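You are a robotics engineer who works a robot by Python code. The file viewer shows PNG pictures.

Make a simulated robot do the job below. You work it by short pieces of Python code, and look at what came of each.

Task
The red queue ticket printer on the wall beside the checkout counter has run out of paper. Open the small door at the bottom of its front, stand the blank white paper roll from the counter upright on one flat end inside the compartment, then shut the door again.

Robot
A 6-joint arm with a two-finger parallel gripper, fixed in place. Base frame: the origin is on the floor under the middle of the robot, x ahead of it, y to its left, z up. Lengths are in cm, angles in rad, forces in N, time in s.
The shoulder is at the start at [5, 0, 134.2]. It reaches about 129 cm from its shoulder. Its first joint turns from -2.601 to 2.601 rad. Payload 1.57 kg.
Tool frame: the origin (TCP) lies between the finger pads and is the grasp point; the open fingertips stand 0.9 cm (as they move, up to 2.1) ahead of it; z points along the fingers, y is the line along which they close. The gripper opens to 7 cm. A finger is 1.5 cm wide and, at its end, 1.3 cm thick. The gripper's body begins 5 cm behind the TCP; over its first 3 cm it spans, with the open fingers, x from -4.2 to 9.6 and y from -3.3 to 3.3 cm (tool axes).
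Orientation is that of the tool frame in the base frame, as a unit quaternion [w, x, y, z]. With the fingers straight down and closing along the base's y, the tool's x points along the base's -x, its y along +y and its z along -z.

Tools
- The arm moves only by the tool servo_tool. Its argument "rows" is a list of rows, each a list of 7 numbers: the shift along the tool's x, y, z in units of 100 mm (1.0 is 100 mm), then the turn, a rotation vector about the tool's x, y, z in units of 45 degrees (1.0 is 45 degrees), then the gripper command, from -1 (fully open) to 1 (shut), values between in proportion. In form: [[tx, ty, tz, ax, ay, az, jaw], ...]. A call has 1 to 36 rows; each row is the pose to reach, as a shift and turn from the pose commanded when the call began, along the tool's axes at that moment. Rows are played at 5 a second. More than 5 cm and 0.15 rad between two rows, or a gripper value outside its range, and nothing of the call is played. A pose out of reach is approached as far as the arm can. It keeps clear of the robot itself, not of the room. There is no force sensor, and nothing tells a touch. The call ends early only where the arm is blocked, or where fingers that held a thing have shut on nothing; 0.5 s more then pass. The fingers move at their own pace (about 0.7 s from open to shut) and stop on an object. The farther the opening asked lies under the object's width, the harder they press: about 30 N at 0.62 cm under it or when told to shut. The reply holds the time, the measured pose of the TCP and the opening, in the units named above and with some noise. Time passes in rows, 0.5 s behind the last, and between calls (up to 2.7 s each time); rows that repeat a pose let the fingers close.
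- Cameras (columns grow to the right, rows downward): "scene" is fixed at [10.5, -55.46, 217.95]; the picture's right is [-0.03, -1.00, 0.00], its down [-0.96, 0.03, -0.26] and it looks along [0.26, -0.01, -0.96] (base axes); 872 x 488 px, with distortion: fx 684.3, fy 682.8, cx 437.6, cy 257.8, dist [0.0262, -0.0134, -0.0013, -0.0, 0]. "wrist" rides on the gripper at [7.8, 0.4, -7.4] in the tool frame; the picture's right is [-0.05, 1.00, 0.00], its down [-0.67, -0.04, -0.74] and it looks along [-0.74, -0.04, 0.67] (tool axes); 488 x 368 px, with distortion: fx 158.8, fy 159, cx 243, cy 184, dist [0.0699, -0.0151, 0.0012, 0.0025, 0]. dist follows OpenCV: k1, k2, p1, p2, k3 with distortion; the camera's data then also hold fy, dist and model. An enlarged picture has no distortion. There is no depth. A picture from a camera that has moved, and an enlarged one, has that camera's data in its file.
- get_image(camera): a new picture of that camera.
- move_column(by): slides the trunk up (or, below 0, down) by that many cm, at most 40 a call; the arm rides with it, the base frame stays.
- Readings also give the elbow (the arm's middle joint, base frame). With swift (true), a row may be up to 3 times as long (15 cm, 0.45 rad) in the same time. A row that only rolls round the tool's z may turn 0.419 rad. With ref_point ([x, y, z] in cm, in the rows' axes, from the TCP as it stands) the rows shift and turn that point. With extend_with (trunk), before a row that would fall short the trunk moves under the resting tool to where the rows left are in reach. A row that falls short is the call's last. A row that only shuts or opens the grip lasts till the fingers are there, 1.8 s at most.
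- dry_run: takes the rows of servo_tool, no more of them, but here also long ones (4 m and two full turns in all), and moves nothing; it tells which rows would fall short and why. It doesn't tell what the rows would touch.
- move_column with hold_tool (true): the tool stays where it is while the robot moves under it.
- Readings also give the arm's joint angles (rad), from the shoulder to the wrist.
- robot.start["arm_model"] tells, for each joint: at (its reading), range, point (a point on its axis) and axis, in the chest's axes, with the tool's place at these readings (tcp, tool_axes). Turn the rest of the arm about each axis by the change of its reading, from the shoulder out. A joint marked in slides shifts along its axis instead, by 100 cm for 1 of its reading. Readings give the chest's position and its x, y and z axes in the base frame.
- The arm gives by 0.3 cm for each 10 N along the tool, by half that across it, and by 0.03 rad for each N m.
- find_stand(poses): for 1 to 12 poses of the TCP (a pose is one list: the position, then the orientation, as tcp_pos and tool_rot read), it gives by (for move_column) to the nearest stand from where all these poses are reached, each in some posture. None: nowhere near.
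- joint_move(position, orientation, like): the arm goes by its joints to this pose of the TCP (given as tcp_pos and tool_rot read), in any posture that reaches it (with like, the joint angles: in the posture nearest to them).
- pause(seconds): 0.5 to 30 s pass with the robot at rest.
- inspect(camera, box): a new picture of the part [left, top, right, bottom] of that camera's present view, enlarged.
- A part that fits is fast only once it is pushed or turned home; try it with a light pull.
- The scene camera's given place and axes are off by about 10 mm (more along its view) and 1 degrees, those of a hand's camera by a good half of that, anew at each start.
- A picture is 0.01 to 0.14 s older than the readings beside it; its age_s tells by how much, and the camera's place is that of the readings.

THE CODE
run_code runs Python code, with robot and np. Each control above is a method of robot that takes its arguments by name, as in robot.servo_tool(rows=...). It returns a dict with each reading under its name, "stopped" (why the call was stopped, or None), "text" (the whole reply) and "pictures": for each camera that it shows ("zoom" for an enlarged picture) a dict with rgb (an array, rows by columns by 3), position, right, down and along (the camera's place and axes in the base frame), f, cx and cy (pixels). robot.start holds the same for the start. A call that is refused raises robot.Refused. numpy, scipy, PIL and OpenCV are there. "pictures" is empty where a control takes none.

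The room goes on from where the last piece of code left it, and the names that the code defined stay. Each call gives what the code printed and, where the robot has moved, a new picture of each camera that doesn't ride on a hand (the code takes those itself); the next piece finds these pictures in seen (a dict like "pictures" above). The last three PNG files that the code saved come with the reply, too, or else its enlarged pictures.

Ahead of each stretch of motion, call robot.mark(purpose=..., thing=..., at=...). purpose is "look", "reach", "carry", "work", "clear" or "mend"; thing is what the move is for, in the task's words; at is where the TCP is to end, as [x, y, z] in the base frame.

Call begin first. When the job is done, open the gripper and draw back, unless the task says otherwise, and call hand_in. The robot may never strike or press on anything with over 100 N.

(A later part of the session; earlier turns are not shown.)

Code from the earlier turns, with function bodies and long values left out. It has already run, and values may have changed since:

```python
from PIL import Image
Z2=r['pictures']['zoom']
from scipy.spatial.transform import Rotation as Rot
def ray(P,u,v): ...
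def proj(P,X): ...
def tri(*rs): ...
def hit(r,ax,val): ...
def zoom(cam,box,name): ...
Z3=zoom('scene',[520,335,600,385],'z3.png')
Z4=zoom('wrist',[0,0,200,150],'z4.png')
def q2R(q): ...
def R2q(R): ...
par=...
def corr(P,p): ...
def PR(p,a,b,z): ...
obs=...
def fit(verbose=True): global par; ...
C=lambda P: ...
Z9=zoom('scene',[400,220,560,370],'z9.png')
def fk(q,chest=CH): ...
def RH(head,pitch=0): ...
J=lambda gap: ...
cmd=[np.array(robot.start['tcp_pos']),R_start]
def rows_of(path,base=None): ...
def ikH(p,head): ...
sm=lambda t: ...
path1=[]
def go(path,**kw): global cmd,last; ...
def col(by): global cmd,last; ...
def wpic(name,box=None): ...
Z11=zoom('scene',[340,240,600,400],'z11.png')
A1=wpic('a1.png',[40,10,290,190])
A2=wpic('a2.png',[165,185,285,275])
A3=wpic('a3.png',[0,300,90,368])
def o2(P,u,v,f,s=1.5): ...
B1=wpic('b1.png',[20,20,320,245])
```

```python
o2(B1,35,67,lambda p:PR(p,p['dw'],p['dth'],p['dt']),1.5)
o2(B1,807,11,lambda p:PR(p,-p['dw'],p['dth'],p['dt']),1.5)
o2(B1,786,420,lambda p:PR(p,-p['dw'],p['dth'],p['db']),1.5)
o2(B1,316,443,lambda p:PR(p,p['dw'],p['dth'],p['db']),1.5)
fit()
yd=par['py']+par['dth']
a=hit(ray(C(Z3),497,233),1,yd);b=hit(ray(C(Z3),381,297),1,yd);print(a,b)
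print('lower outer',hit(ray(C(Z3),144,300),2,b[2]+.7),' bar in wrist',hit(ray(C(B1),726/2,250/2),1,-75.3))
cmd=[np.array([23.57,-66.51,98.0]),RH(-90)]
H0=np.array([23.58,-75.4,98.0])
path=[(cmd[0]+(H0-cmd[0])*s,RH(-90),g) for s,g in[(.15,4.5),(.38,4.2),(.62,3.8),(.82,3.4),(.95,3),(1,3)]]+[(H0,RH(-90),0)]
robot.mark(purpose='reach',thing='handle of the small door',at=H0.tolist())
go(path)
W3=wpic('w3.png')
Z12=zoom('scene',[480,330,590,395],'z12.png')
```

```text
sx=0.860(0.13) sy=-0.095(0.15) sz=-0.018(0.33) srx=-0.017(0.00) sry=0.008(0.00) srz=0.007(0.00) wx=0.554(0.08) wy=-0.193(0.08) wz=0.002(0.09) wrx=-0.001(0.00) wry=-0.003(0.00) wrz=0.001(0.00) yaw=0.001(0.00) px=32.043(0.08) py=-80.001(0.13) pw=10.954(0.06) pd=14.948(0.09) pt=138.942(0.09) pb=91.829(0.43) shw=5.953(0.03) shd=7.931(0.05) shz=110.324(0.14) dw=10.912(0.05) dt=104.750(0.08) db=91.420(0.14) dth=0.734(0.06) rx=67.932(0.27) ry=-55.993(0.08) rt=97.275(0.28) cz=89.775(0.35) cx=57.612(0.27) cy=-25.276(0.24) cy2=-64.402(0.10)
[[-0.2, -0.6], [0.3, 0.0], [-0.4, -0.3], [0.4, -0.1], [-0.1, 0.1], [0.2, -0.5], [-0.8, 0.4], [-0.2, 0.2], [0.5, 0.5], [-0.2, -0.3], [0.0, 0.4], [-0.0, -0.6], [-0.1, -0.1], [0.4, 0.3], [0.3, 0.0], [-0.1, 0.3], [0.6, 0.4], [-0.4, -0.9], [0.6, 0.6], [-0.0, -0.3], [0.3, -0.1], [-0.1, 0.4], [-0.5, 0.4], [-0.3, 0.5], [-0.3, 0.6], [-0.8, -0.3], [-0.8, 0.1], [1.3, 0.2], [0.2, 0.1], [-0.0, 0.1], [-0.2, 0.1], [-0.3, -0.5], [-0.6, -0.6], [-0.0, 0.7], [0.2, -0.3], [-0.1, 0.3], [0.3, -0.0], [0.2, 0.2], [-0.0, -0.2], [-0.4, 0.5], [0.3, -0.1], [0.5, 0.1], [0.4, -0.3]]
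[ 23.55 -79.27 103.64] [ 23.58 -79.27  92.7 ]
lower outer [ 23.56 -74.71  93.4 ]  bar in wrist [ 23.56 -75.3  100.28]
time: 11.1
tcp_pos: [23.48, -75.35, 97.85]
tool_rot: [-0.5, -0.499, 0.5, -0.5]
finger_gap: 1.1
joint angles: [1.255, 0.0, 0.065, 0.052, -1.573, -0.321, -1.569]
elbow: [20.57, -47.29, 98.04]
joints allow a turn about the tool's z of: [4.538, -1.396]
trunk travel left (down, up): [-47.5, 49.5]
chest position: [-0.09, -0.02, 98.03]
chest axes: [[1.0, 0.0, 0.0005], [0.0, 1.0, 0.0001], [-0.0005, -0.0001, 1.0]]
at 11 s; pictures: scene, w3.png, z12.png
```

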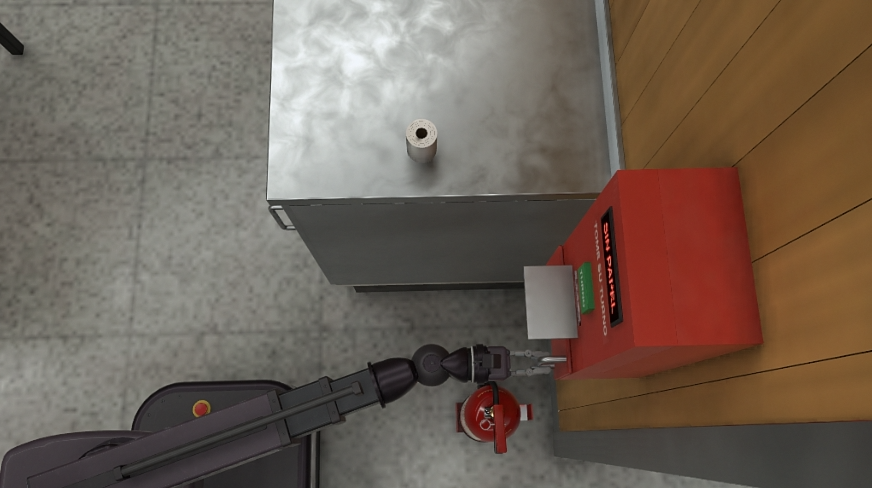

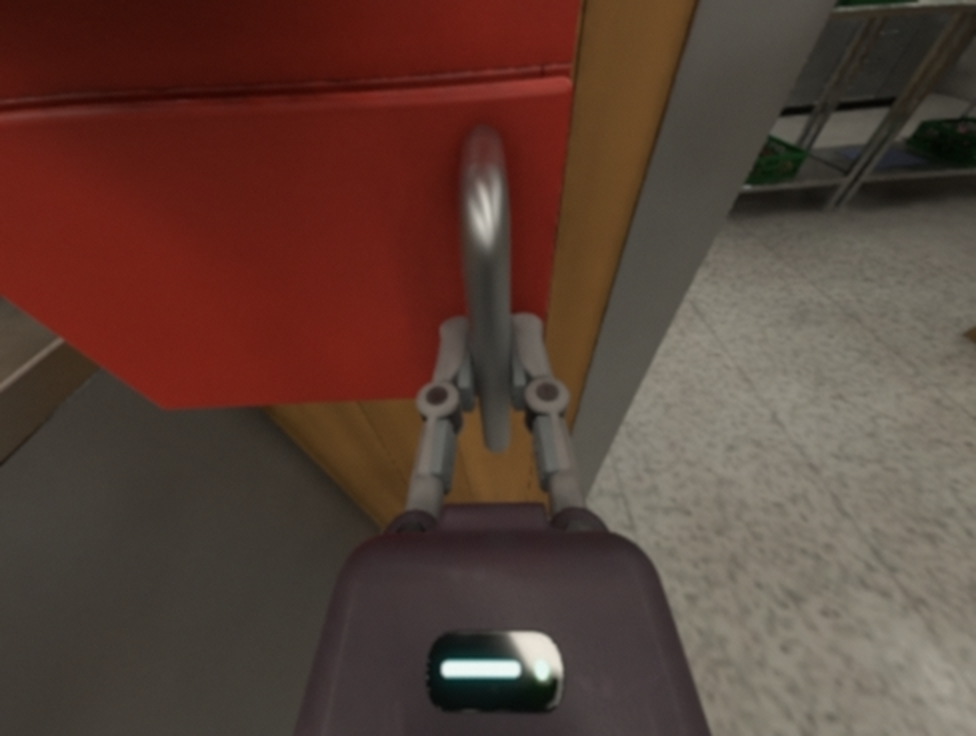

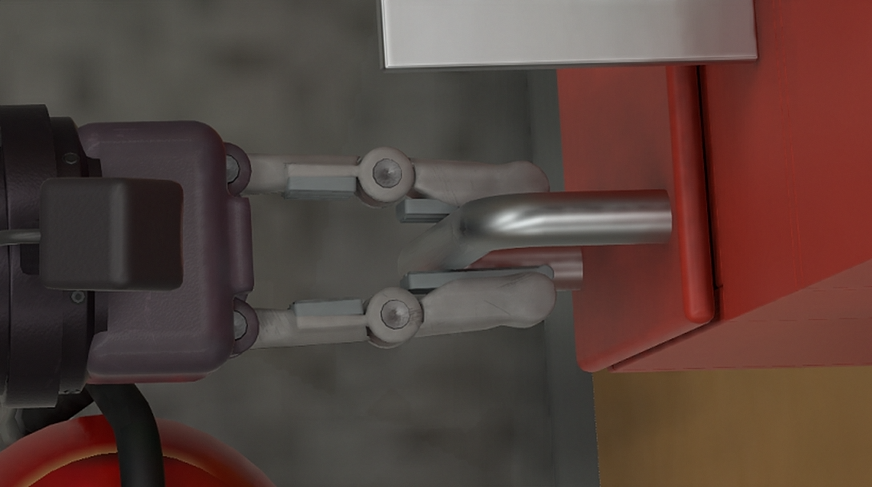

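```python
HG=np.array([42.85,-79.6,98.0])
def hp(th,H=None): return HG+Rot.from_euler('z',-th,degrees=True).apply((H0 if H is None else H)-HG)
hd=lambda th:-90-th*.42
ths=[45*(.5*t+.5*sm(t)) for t in np.arange(1,15)/14]
path=[(hp(t),RH(hd(t)),0) for t in ths]
print(robot.dry_run(rows=rows_of(path+[(hp(t),RH(hd(t)),0) for t in range(50,95,5)]))['text'])
robot.mark(purpose='work',thing='small door',at=hp(88).round(1).tolist())
go(path);print(path[-1][0])
W4=wpic('w4.png')
Z13=zoom('scene',[420,230,620,380],'z13.png')
Z14=zoom('scene',[500,230,600,290],'z14.png')
```

```text
every row is in reach
time: 14.3
tcp_pos: [31.88, -62.65, 97.99]
tool_rot: [-0.575, -0.408, 0.577, -0.411]
finger_gap: 1.1
joint angles: [0.937, 0.0, 0.045, 0.033, -1.571, -0.967, -1.569]
elbow: [31.94, -36.76, 98.16]
joints allow a turn about the tool's z of: [4.538, -1.396]
trunk travel left (down, up): [-47.5, 49.5]
chest position: [-0.09, 0.02, 98.04]
chest axes: [[1.0, 0.0, 0.0005], [0.0, 1.0, -0.0003], [-0.0005, 0.0003, 1.0]]
[ 32.19390081 -63.00420385  98.        ]
at 14 s; pictures: scene, w4.png, z13.png, z14.png
```

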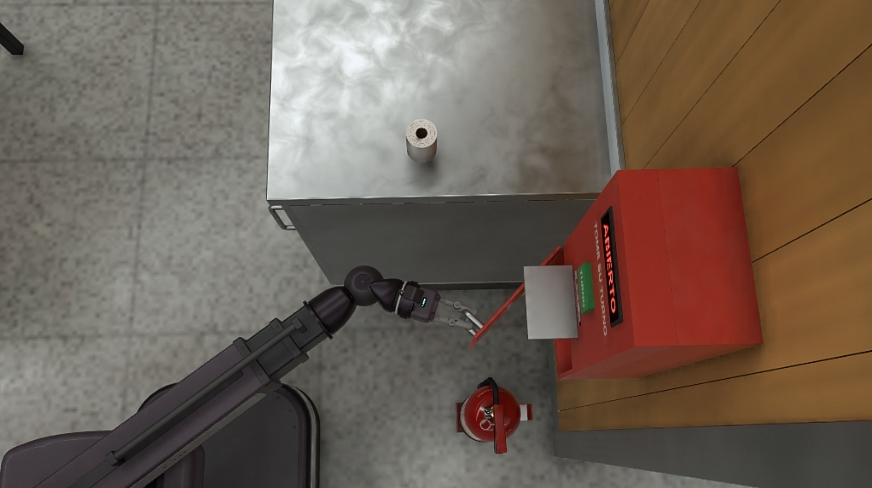

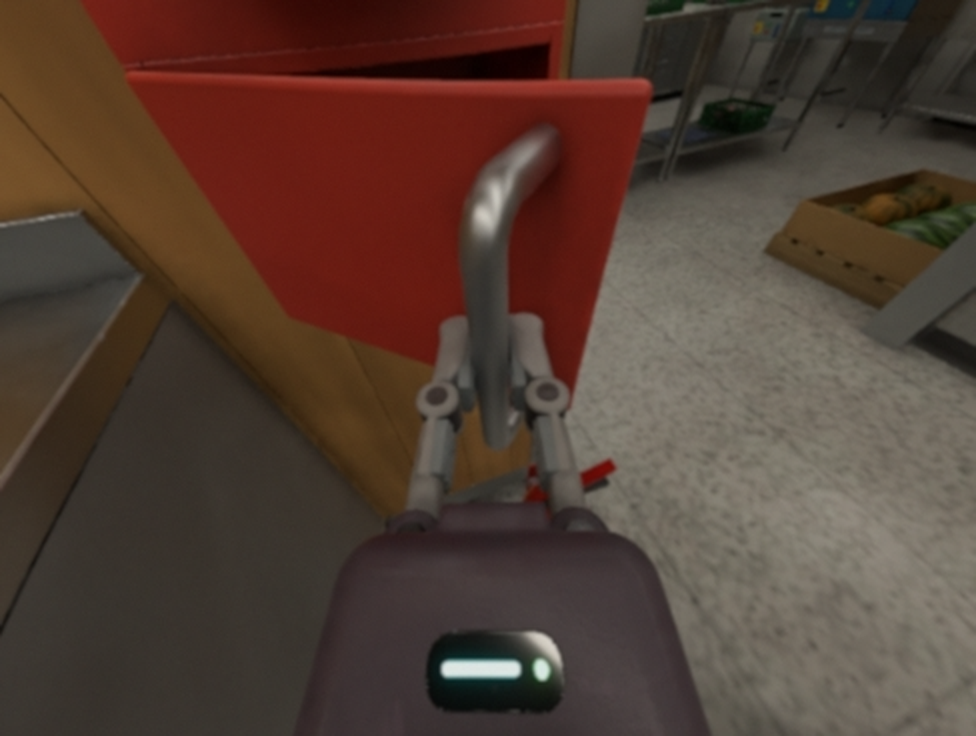

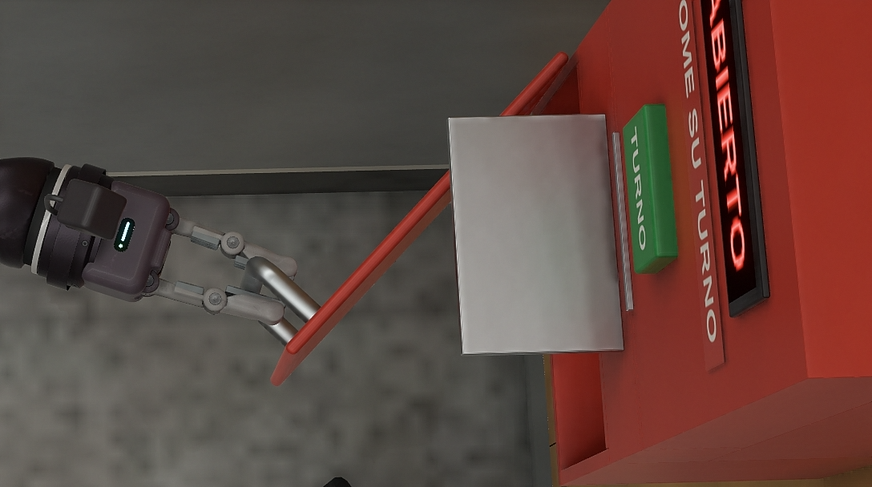

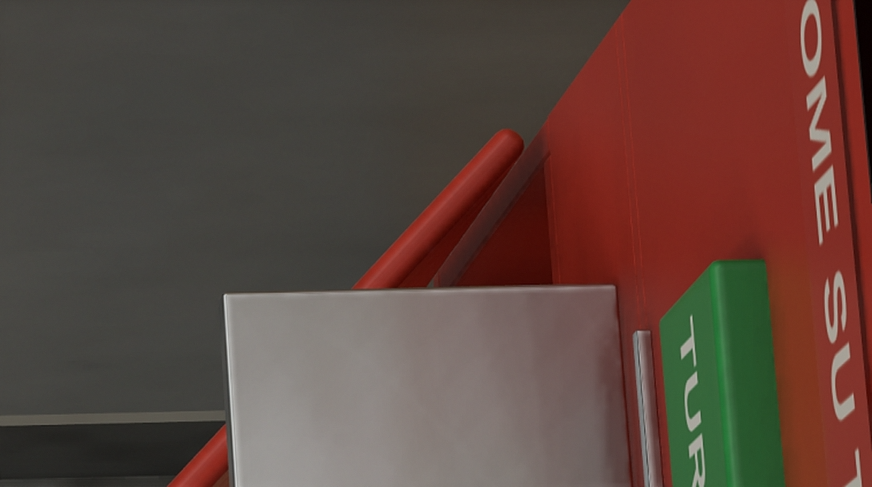

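```python
HG=np.array([43.05,-79.15,98.0])
v=cmd[0]-HG;v0=H0-HG
th0=np.degrees(np.arctan2(v0[1],v0[0])-np.arctan2(v[1],v[0]));print(th0,hp(th0))
ths=[th0+(88-th0)*(.5*t+.5*sm(t)) for t in np.arange(1,13)/12]
path=[(hp(t),RH(hd(t)),0) for t in ths]
robot.mark(purpose='work',thing='small door',at=hp(88).round(1).tolist())
go(path);print(path[-1][0])
W5=wpic('w5.png')
Z15=zoom('scene',[300,110,620,390],'z15.png')
Z16=zoom('scene',[520,335,600,385],'z16.png')
```

```text
45.18203204910892 [ 31.9865016  -62.69574818  98.        ]
time: 17.0
tcp_pos: [46.2, -59.51, 98.08]
tool_rot: [0.635, 0.312, -0.633, 0.314]
finger_gap: 1.1
joint angles: [0.707, 0.0, 0.112, 0.099, -1.576, -1.517, -1.569]
elbow: [49.6, -38.42, 97.94]
joints allow a turn about the tool's z of: [4.538, -1.396]
trunk travel left (down, up): [-47.5, 49.5]
chest position: [0.01, -0.01, 97.9]
chest axes: [[1.0, 0.0, 0.0005], [0.0, 1.0, 0.0], [-0.0005, 0.0, 1.0]]
[ 46.1182224  -59.56098749  98.        ]
at 17 s; pictures: scene, w5.png, z15.png, z16.png
```

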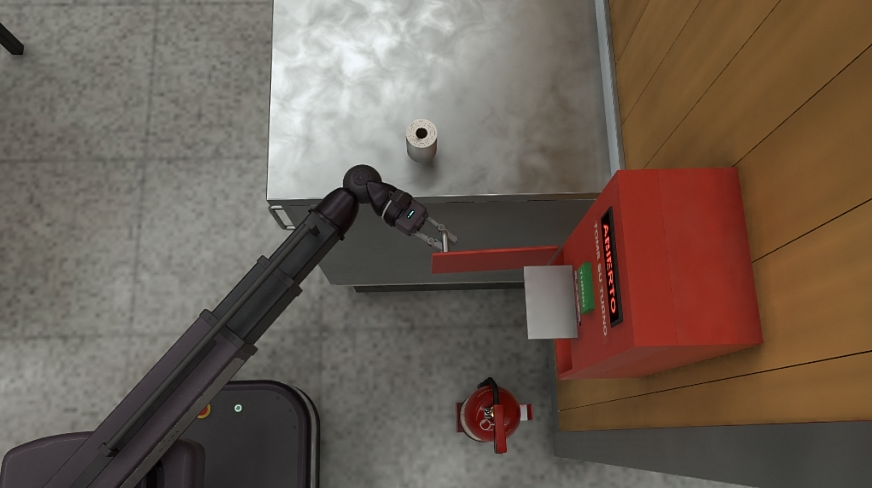

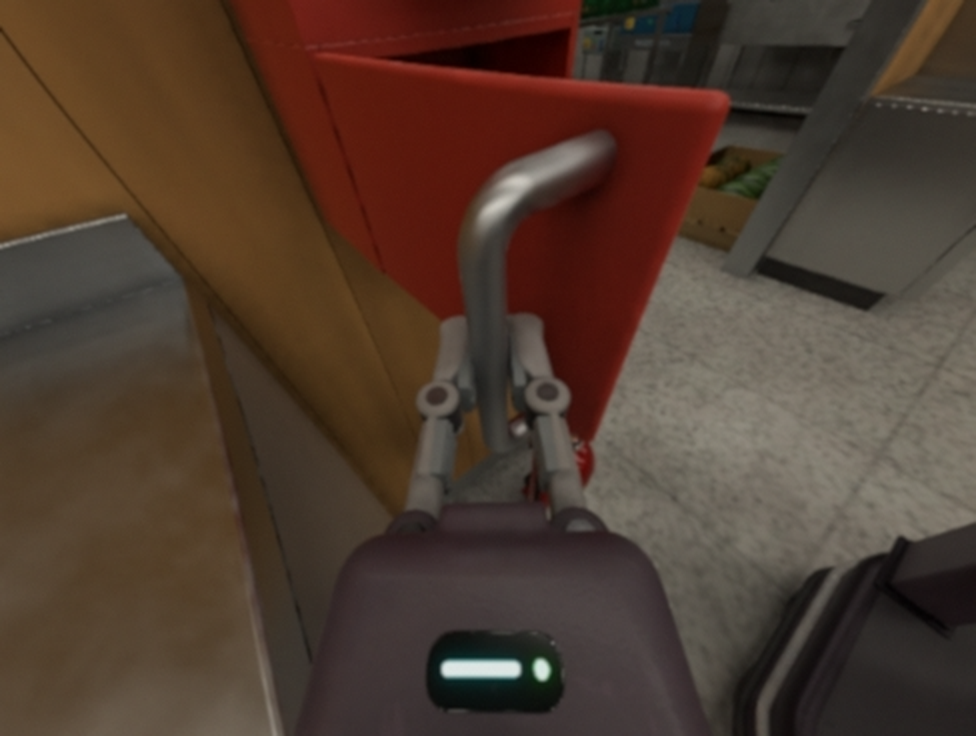

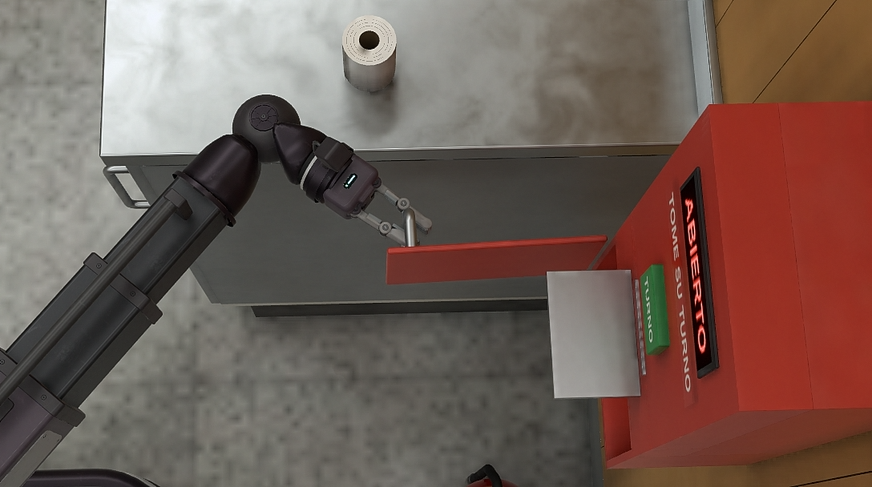

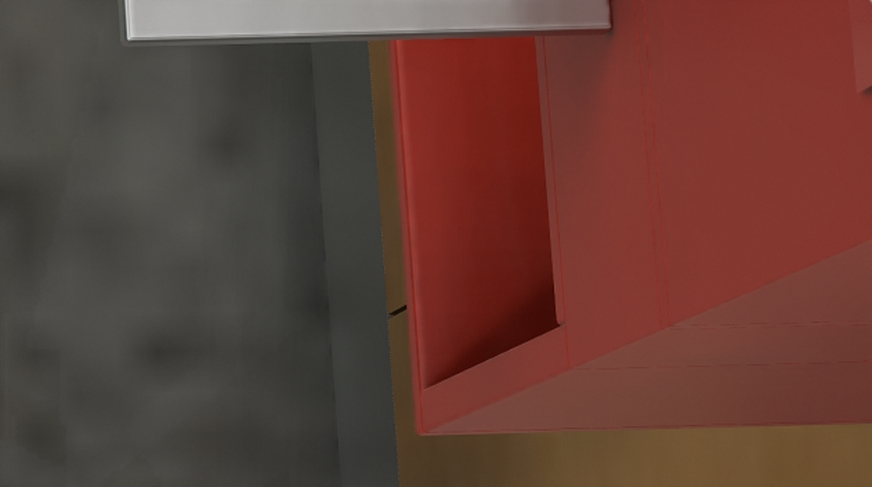

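```python
print('floor',hit(ray(C(Z16),424,388),1,par['py']),hit(ray(C(Z16),397,42),1,par['py']),'bottom',hit(ray(C(Z16),417,435),1,par['py']),'ceil',hit(ray(C(Z16),559,324),1,par['py']))
print('shelf under',hit(ray(C(Z4),299,141),1,par['py']+par['shd']),hit(ray(C(Z4),287,145),1,par['py']+par['shd']))
print('cam box',hit(ray(C(Z9),455,445),2,124.5))
ROLL=np.array([par['rx'],par['ry'],98.0]);HR=-60
H88=cmd[0].copy();h88=hd(88)
pre=ROLL-7.0*RH(HR)[:,2]
a=H88-4.0*RH(h88)[:,2]
def bez(P,t):
    P=[np.array(p,float) for p in P]
    while len(P)>1:P=[P[i]*(1-t)+P[i+1]*t for i in range(len(P)-1)]
    return P[0]
pathA=[(H88,RH(h88),2.6)]+[(H88+(a-H88)*s,RH(h88),2.6) for s in(.25,.6,1)]
pathB=[]
N=13
for i in range(1,N+1):
    t=i/N;s=.5*t+.5*sm(t)
    p=bez([a,a-5*RH(h88)[:,2],pre+[-4,2.0,0],pre],1-(1-t)**1.2);R=RH(h88+(HR-h88)*s);g=2.6+4.4*sm(min(1,t*1.2))
    pathB.append((p,R,g))
    pts=[p+R@[0,sg*(g/2+w),z] for sg in(1,-1) for w,z in((0,1.8),(1.3,1.8),(1.9,-2.5))]
    print(p.round(1),round(min(np.linalg.norm(x-ROLL) for x in pts)-3,1),round(min(np.linalg.norm(x-H88) for x in pts)-.6,1),(p-18.6*R[:,2]).round(1))
print(robot.dry_run(rows=rows_of(pathA+pathB+[(ROLL,RH(HR),7)]))['text'])
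```

```text
floor [ 21.9  -80.    92.47] [ 28.43 -80.    92.19] bottom [ 21.11 -80.    91.48] ceil [ 21.89 -80.   104.63]
shelf under [ 26.15 -72.07 109.74] [ 26.12 -72.07 110.33]
cam box [ 21.83 -63.99 124.5 ]
[ 49.5 -55.3  98. ] 11.4 3.2 [ 59.8 -39.8  98. ]
[ 50.7 -54.2  98. ] 10.3 4.5 [ 59.9 -38.   98. ]
[ 52.  -53.2  98. ] 9.1 5.9 [ 59.8 -36.3  98. ]
[ 53.5 -52.2  98. ] 8.1 7.1 [ 59.6 -34.7  98. ]
[ 55.  -51.4  98. ] 7.0 8.2 [ 59.2 -33.3  98. ]
[ 56.6 -50.7  98. ] 5.3 9.3 [ 58.7 -32.2  98. ]
[ 58.1 -50.2  98. ] 4.0 10.3 [ 58.1 -31.6  98. ]
[ 59.5 -49.8  98. ] 3.3 11.3 [ 57.5 -31.3  98. ]
[ 60.8 -49.5  98. ] 3.1 12.2 [ 56.9 -31.3  98. ]
[ 62.  -49.4  98. ] 3.3 13.2 [ 56.3 -31.7  98. ]
[ 63.  -49.5  98. ] 3.3 14.1 [ 55.8 -32.3  98. ]
[ 63.8 -49.7  98. ] 3.3 14.6 [ 55.4 -33.1  98. ]
[ 64.4 -49.9  98. ] 3.3 14.8 [ 55.1 -33.8  98. ]
every row is in reach
at 17 s; pictures: scene
```

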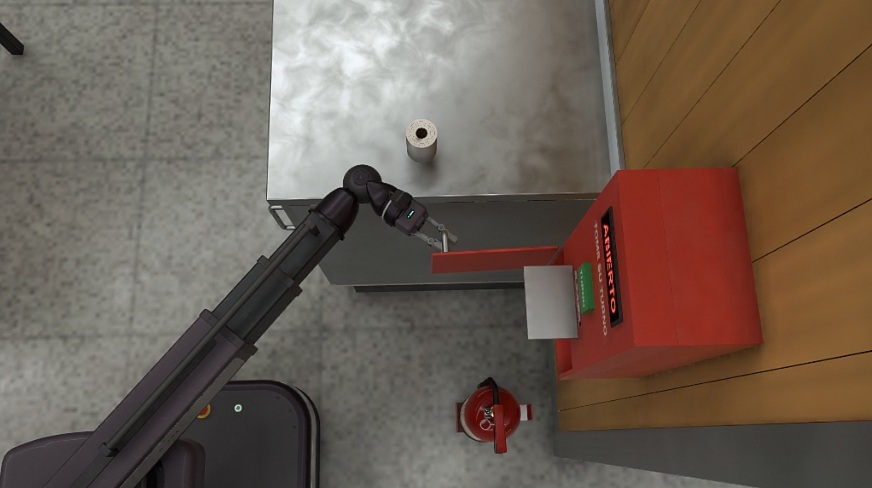

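```python
robot.mark(purpose='clear',thing='handle of the small door',at=a.round(1).tolist())
go(pathA)
robot.mark(purpose='reach',thing='blank white paper roll',at=[67.9,-56.0,95.2])
go(pathB)
W6=wpic('w6.png')
D1=wpic('d1.png',[170,110,320,222])
Z17=zoom('scene',[300,100,480,220],'z17.png')
```

```text
time: 18.9
tcp_pos: [48.68, -56.35, 97.95]
tool_rot: [-0.632, -0.318, 0.634, -0.314]
finger_gap: 2.6
joint angles: [0.648, 0.0, 0.11, 0.098, -1.567, -1.567, -1.574]
elbow: [51.94, -35.35, 98.37]
joints allow a turn about the tool's z of: [4.538, -1.396]
trunk travel left (down, up): [-47.5, 49.5]
chest position: [-0.02, -0.0, 98.0]
chest axes: [[1.0, 0.0, 0.0001], [0.0, 1.0, 0.0], [-0.0001, 0.0, 1.0]]
time: 21.9
tcp_pos: [64.5, -49.78, 97.89]
tool_rot: [0.355, 0.613, -0.352, 0.612]
finger_gap: 6.97
joint angles: [0.588, 0.0, 0.068, 0.058, -1.573, -0.461, -1.574]
elbow: [47.09, -28.25, 97.88]
joints allow a turn about the tool's z of: [4.538, -1.396]
trunk travel left (down, up): [-47.5, 49.5]
chest position: [0.05, -0.0, 97.9]
chest axes: [[1.0, 0.0, 0.0], [0.0, 1.0, 0.0], [0.0, 0.0, 1.0]]
at 22 s; pictures: scene, w6.png, d1.png, z17.png
```

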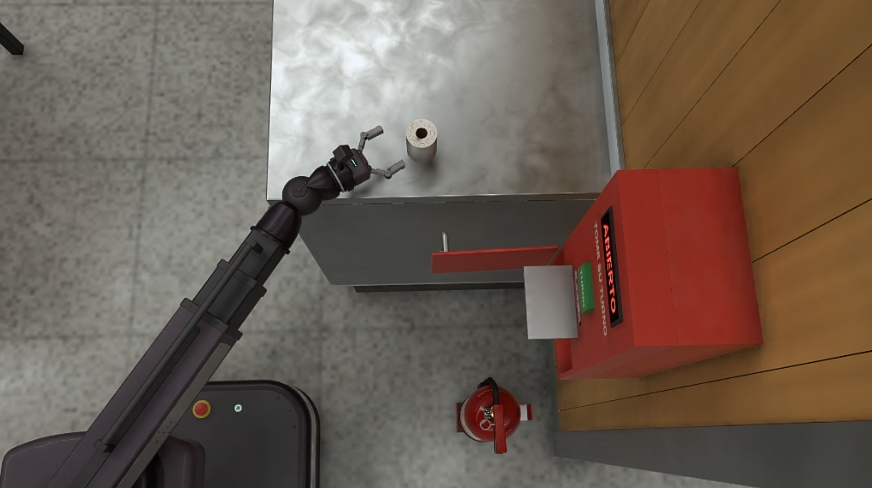

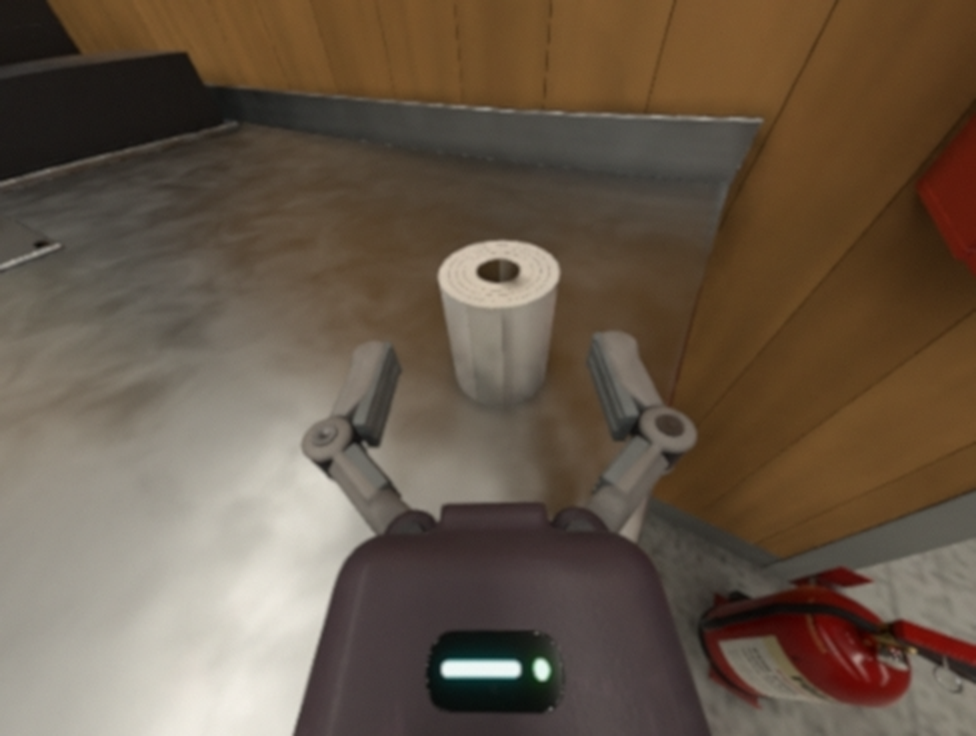

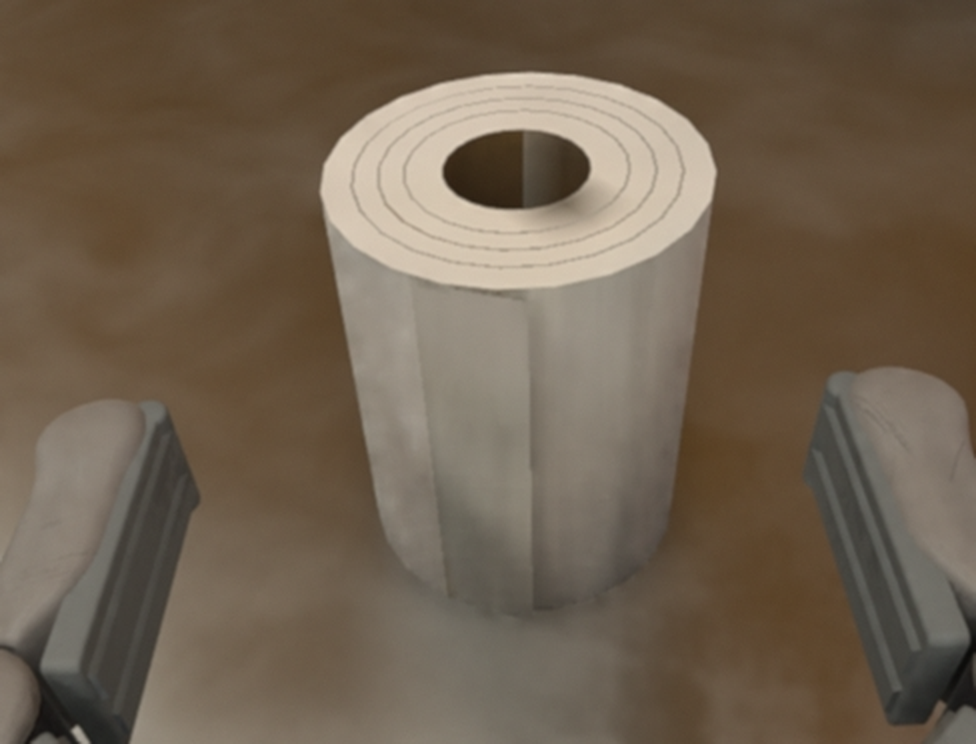

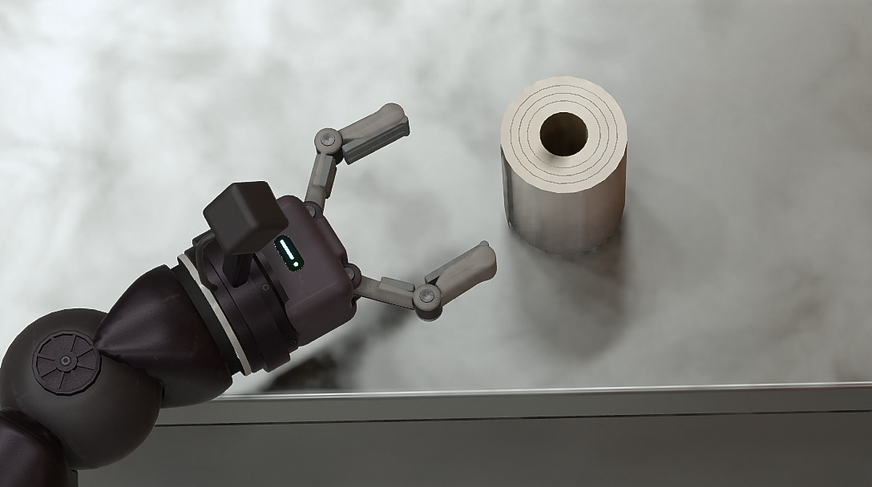

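```python
par['rr']=3.0
o2(D1,516.5,168,lambda p:np.array([p['rx'],p['ry'],p['rt']]),1.5)
dz=RH(HR)[:,2]
o2(D1,521,288,lambda p:np.array([p['rx'],p['ry'],p['rt']])-p['rr']*dz,2)
o2(D1,514,72,lambda p:np.array([p['rx'],p['ry'],p['rt']])+p['rr']*dz,2)
o2(D1,531,612,lambda p:np.array([p['rx'],p['ry'],p['cz']])-p['rr']*dz,2)
obs.append((Z2,(350,203),lambda p:np.array([p['rx']+.05,p['ry']+p['rr'],p['rt']]),2))
obs.append((Z2,(541,200),lambda p:np.array([p['rx']-.05,p['ry']-p['rr'],p['rt']]),2))
fit()
rs=[robot.get_image(camera='scene') for _ in range(1)];print(rs[0].keys())
l=hit(ray(C(Z17),408,118),2,98.7);r_=hit(ray(C(Z17),485,240),2,98.7);print(l,r_,(l+r_)/2)
RC=np.array([par['rx'],par['ry'],par['rt']])
print('roll in tool (readings)',RH(HR).T@(RC-last['tcp_pos']),' rel. to tips in scene',RH(HR).T@(hit(ray(C(Z17),564,134),2,par['rt'])-(l+r_)/2))
l=hit(ray(C(D1),165/2,404/2),2,98.65);r_=hit(ray(C(D1),830/2,377/2),2,98.65);print('tips in wrist',RH(HR).T@(l-last['tcp_pos']),RH(HR).T@(r_-last['tcp_pos']))
```

```text
sx=0.892(0.10) sy=-0.081(0.14) sz=-0.130(0.19) srx=-0.017(0.00) sry=0.008(0.00) srz=0.006(0.00) wx=0.561(0.08) wy=-0.183(0.08) wz=-0.018(0.09) wrx=-0.002(0.00) wry=-0.003(0.00) wrz=0.001(0.00) yaw=-0.000(0.00) px=32.016(0.07) py=-79.955(0.10) pw=10.939(0.04) pd=14.926(0.06) pt=138.943(0.09) pb=91.873(0.42) shw=5.945(0.02) shd=7.921(0.04) shz=110.357(0.12) dw=10.903(0.04) dt=104.751(0.08) db=91.436(0.13) dth=0.727(0.06) rx=67.800(0.11) ry=-56.010(0.07) rt=97.462(0.10) cz=89.935(0.16) cx=57.557(0.21) cy=-25.348(0.18) cy2=-64.374(0.09) rr=2.996(0.04)
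[[-0.2, -0.7], [0.3, -0.0], [-0.4, -0.2], [0.3, -0.1], [-0.2, 0.1], [0.2, -0.6], [-0.8, 0.4], [-0.2, 0.2], [0.5, 0.5], [-0.2, -0.4], [0.0, 0.4], [-0.1, -0.5], [-0.1, -0.1], [0.4, 0.3], [0.3, 0.0], [-0.2, 0.1], [0.5, 0.4], [-0.3, -1.0], [0.6, 0.6], [-0.0, -0.1], [0.3, 0.4], [-0.1, 0.6], [-0.6, 0.4], [-0.3, 0.5], [-0.3, 0.6], [-0.7, -0.4], [-0.8, 0.2], [1.3, 0.1], [0.0, 0.1], [-0.1, 0.0], [-0.1, 0.0], [-0.3, -0.5], [-0.6, -0.7], [0.2, 0.7], [0.2, -0.3], [-0.0, 0.2], [0.2, -0.2], [0.3, 0.4], [-0.0, -0.2], [-0.5, 0.5], [0.2, -0.2], [0.5, 0.0], [0.4, -0.3], [0.1, -0.1], [0.5, 0.1], [-0.5, 0.4], [-0.2, -0.1], [-0.1, -0.8], [0.0, 0.6]]
dict_keys(['stopped', 'text', 'taken', 'pictures'])
[ 68.15 -48.75  98.7 ] [ 61.97 -52.26  98.7 ] [ 65.06  -50.505  98.7  ]
roll in tool (readings) [-0.42844279  0.25768229  7.04556409]  rel. to tips in scene [-1.24        0.38325065  6.12380959]
tips in wrist [ 0.76       -3.63206968  0.76907079] [0.76       3.37604427 0.78748021]
at 22 s; pictures: none, as the robot has not moved
```

```python
G=np.array([67.75,-56.05,95.2])
robot.mark(purpose='reach',thing='blank white paper roll',at=G.tolist())
col(-2.8)
print(cmd[0])
p0=cmd[0].copy();d=RH(HR).T@(G-p0);print(d)
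path=[(p0+RH(HR)@[0,d[1]*min(1,s*2.5),d[2]*s],RH(HR),7) for s in(.12,.32,.55,.76,.92,1)]
go(path)
W7=wpic('w7.png',[130,120,370,300])
Z18=zoom('scene',[360,100,480,190],'z18.png')
```

```text
time: 22.8
tcp_pos: [64.57, -49.82, 95.29]
tool_rot: [0.356, 0.613, -0.353, 0.611]
finger_gap: 6.97
joint angles: [0.59, 0.0, 0.068, 0.058, -1.569, -0.461, -1.576]
elbow: [47.0, -27.97, 94.97]
trunk travel left (down, up): [-44.7, 52.3]
chest position: [0.0, 0.09, 95.23]
chest axes: [[1.0, 0.0, 0.0001], [0.0, 1.0, 0.0], [-0.0001, 0.0, 1.0]]
[ 64.43239568 -49.93110671  95.2       ]
[0.         0.18631702 6.95791919]
time: 24.4
tcp_pos: [67.96, -56.07, 95.22]
tool_rot: [0.355, 0.613, -0.354, 0.611]
finger_gap: 6.97
joint angles: [0.639, 0.0, 0.099, 0.089, -1.566, -0.412, -1.581]
elbow: [50.4, -33.89, 95.21]
joints allow a turn about the tool's z of: [4.538, -1.396]
trunk travel left (down, up): [-44.7, 52.3]
chest position: [0.0, 0.09, 95.23]
chest axes: [[1.0, 0.0, 0.0001], [0.0, 1.0, 0.0], [-0.0001, 0.0, 1.0]]
at 24 s; pictures: scene, w7.png, z18.png
```

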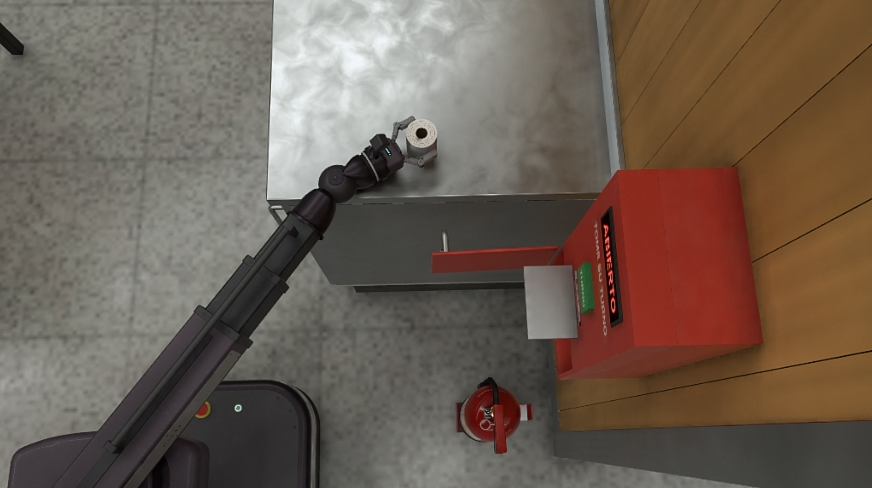

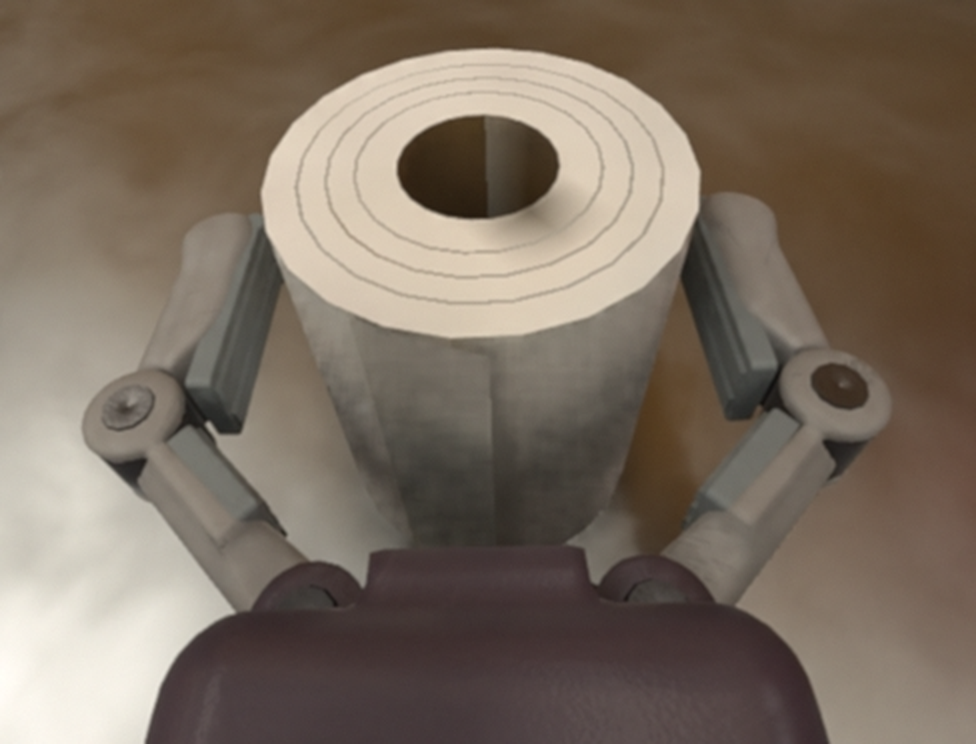

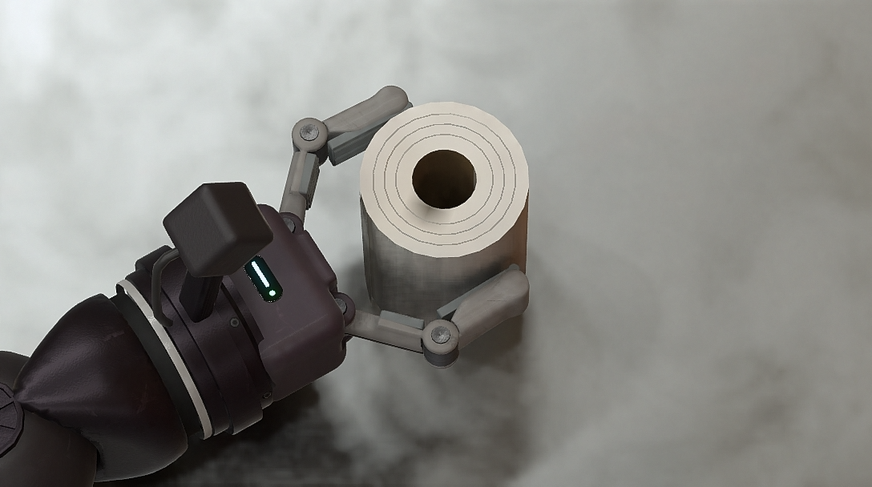

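```python
GG=5.3
go([(cmd[0],RH(HR),GG)])
PL=np.array([31.5,-85.0,97.45])
robot.mark(purpose='carry',thing='blank white paper roll',at=PL.tolist())
col(3.1)
W8=wpic('w8.png',[130,120,370,300])
from scipy.interpolate import CubicSpline,PchipInterpolator
def spline(keys,N,z,g):
    K=np.array(keys,float);dd=np.hypot(np.linalg.norm(np.diff(K[:,:2],axis=0),axis=1),np.diff(K[:,2])*.25)
    u=np.r_[0,np.cumsum(dd)];f=PchipInterpolator(u/u[-1],K);out=[]
    for i in range(1,N+1):
        t=i/N;s=.4*t+.6*sm(t);k=f(s);out.append((np.array([k[0],k[1],z]),RH(k[2]),g(s) if callable(g) else g))
    return out
pathC=spline([(G[0],G[1],HR),(56,-51,-82),(43,-49.5,-104),(35,-53,-111),(32,-59,-100),(31.5,-64,-92),(31.5,-68,-90)],24,cmd[0][2],GG)
def segd(x,a,b):
    a=np.array(a);b=np.array(b);t=np.clip((x-a)@(b-a)/((b-a)@(b-a)),0,1);return np.linalg.norm(x-a-t*(b-a))
def doorclear(p,R,g,roll=True):
    cs=[(p+R@[0,sg*(g/2+w),z],r) for sg in(1,-1) for w,z,r in((.65,.8,.8),(1.1,-2.5,.8))]+[(p+R@[0,0,z],3.8) for z in(-7.5,-11,-15,-18.6)]
    if roll:cs.append((p,3))
    return round(min(min(segd(c[:2],(41.9,-57.5),(42.6,-79))-.4,segd(c[:2],(42,-59.7),(46.1,-59.6))-.6)-r for c,r in cs),1)
for p,R,g in pathC: print(p.round(1),doorclear(p,R,g),np.linalg.norm((p-18.6*R[:,2])[:2]-[5,0]).round(1))
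print(robot.dry_run(rows=rows_of(pathC+[(np.array([31.5,-85,cmd[0][2]]),RH(-90),GG)]))['text'])
```

```text
time: 25.4
tcp_pos: [67.94, -56.05, 95.22]
tool_rot: [0.355, 0.614, -0.353, 0.611]
finger_gap: 5.92
joint angles: [0.639, 0.0, 0.099, 0.089, -1.564, -0.412, -1.581]
elbow: [50.4, -33.89, 95.21]
joints allow a turn about the tool's z of: [4.538, -1.396]
trunk travel left (down, up): [-44.7, 52.3]
chest position: [0.0, 0.09, 95.23]
chest axes: [[1.0, 0.0, 0.0001], [0.0, 1.0, 0.0], [-0.0001, 0.0, 1.0]]
time: 26.4
tcp_pos: [67.89, -55.99, 98.22]
tool_rot: [0.357, 0.612, -0.354, 0.61]
finger_gap: 5.92
joint angles: [0.639, 0.0, 0.099, 0.089, -1.571, -0.412, -1.576]
elbow: [50.56, -33.95, 98.33]
trunk travel left (down, up): [-47.8, 49.2]
chest position: [0.08, -0.03, 98.24]
chest axes: [[1.0, 0.0, -0.0001], [0.0, 1.0, 0.0001], [0.0001, -0.0001, 1.0]]
[ 66.9 -55.5  98.3] 15.5 66.0
[ 65.8 -54.9  98.3] 14.7 65.0
[ 64.4 -54.1  98.3] 13.8 63.9
[ 62.8 -53.3  98.3] 12.9 62.6
[ 61.  -52.5  98.3] 11.7 61.4
[ 59.1 -51.8  98.3] 10.3 60.1
[ 56.9 -51.2  98.3] 9.0 58.8
[ 54.6 -50.7  98.3] 8.0 57.7
[ 52.1 -50.3  98.3] 7.4 56.6
[ 49.5 -50.   98.3] 6.6 55.5
[ 46.8 -49.7  98.3] 5.9 54.5
[ 44.1 -49.5  98.3] 4.9 53.4
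[ 41.4 -49.7  98.3] 4.4 52.3
[ 38.5 -50.7  98.3] 3.8 51.5
[ 36.  -52.1  98.3] 3.4 51.2
[ 34.4 -53.7  98.3] 3.9 51.0
[ 33.  -55.8  98.3] 4.2 50.6
[ 32.2 -58.1  98.3] 4.4 50.5
[ 31.8 -60.2  98.3] 4.9 51.0
[ 31.6 -62.2  98.3] 5.1 51.8
[ 31.5 -64.   98.3] 5.5 52.9
[ 31.5 -65.6  98.3] 5.6 54.1
[ 31.5 -66.9  98.3] 5.7 55.2
[ 31.5 -68.   98.3] 5.7 56.1
every row is in reach
at 26 s; pictures: scene, w8.png
```

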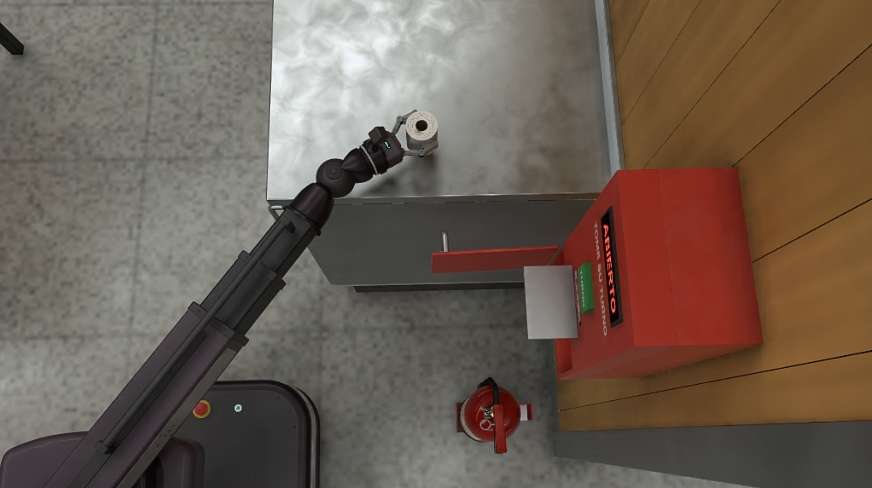

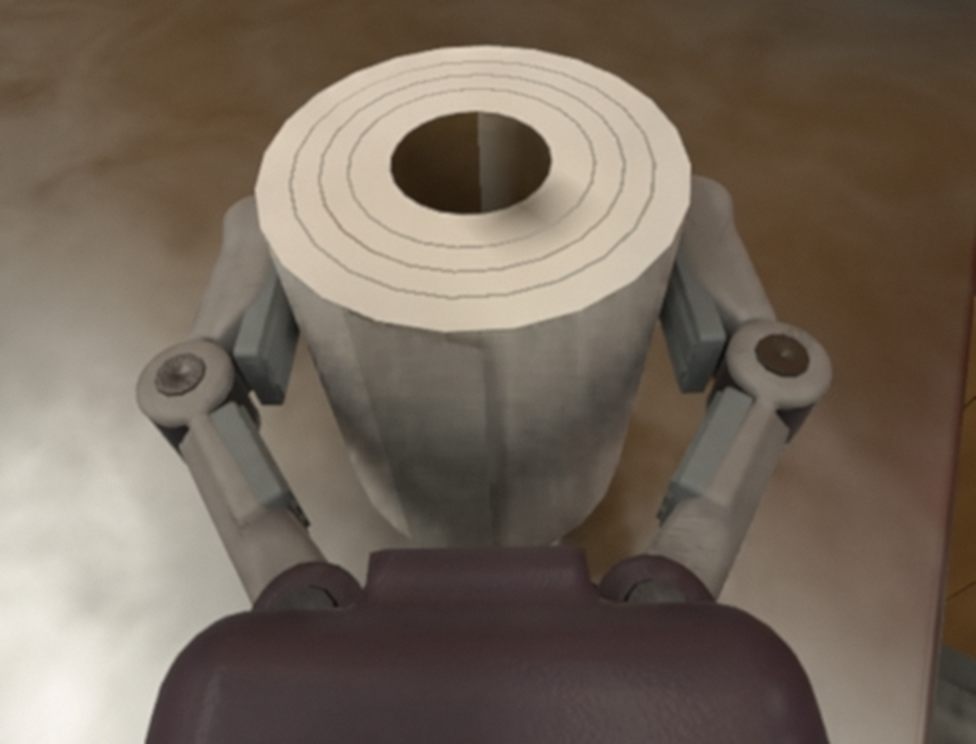

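```python
robot.mark(purpose='carry',thing='blank white paper roll',at=PL.tolist())
go(pathC)
W9=wpic('w9.png')
E1=wpic('e1.png',[120,0,380,196])
Z19=zoom('scene',[400,240,610,385],'z19.png')
```

```text
time: 31.7
tcp_pos: [31.71, -67.95, 98.38]
tool_rot: [0.503, 0.498, -0.499, 0.5]
finger_gap: 5.92
joint angles: [1.073, 0.0, 0.045, 0.035, -1.583, -0.499, -1.562]
elbow: [26.84, -40.5, 98.2]
joints allow a turn about the tool's z of: [4.538, -1.396]
trunk travel left (down, up): [-47.8, 49.2]
chest position: [0.06, -0.03, 98.23]
chest axes: [[1.0, 0.0, 0.0001], [0.0, 1.0, 0.0001], [-0.0001, -0.0001, 1.0]]
at 32 s; pictures: scene, w9.png, e1.png, z19.png
```

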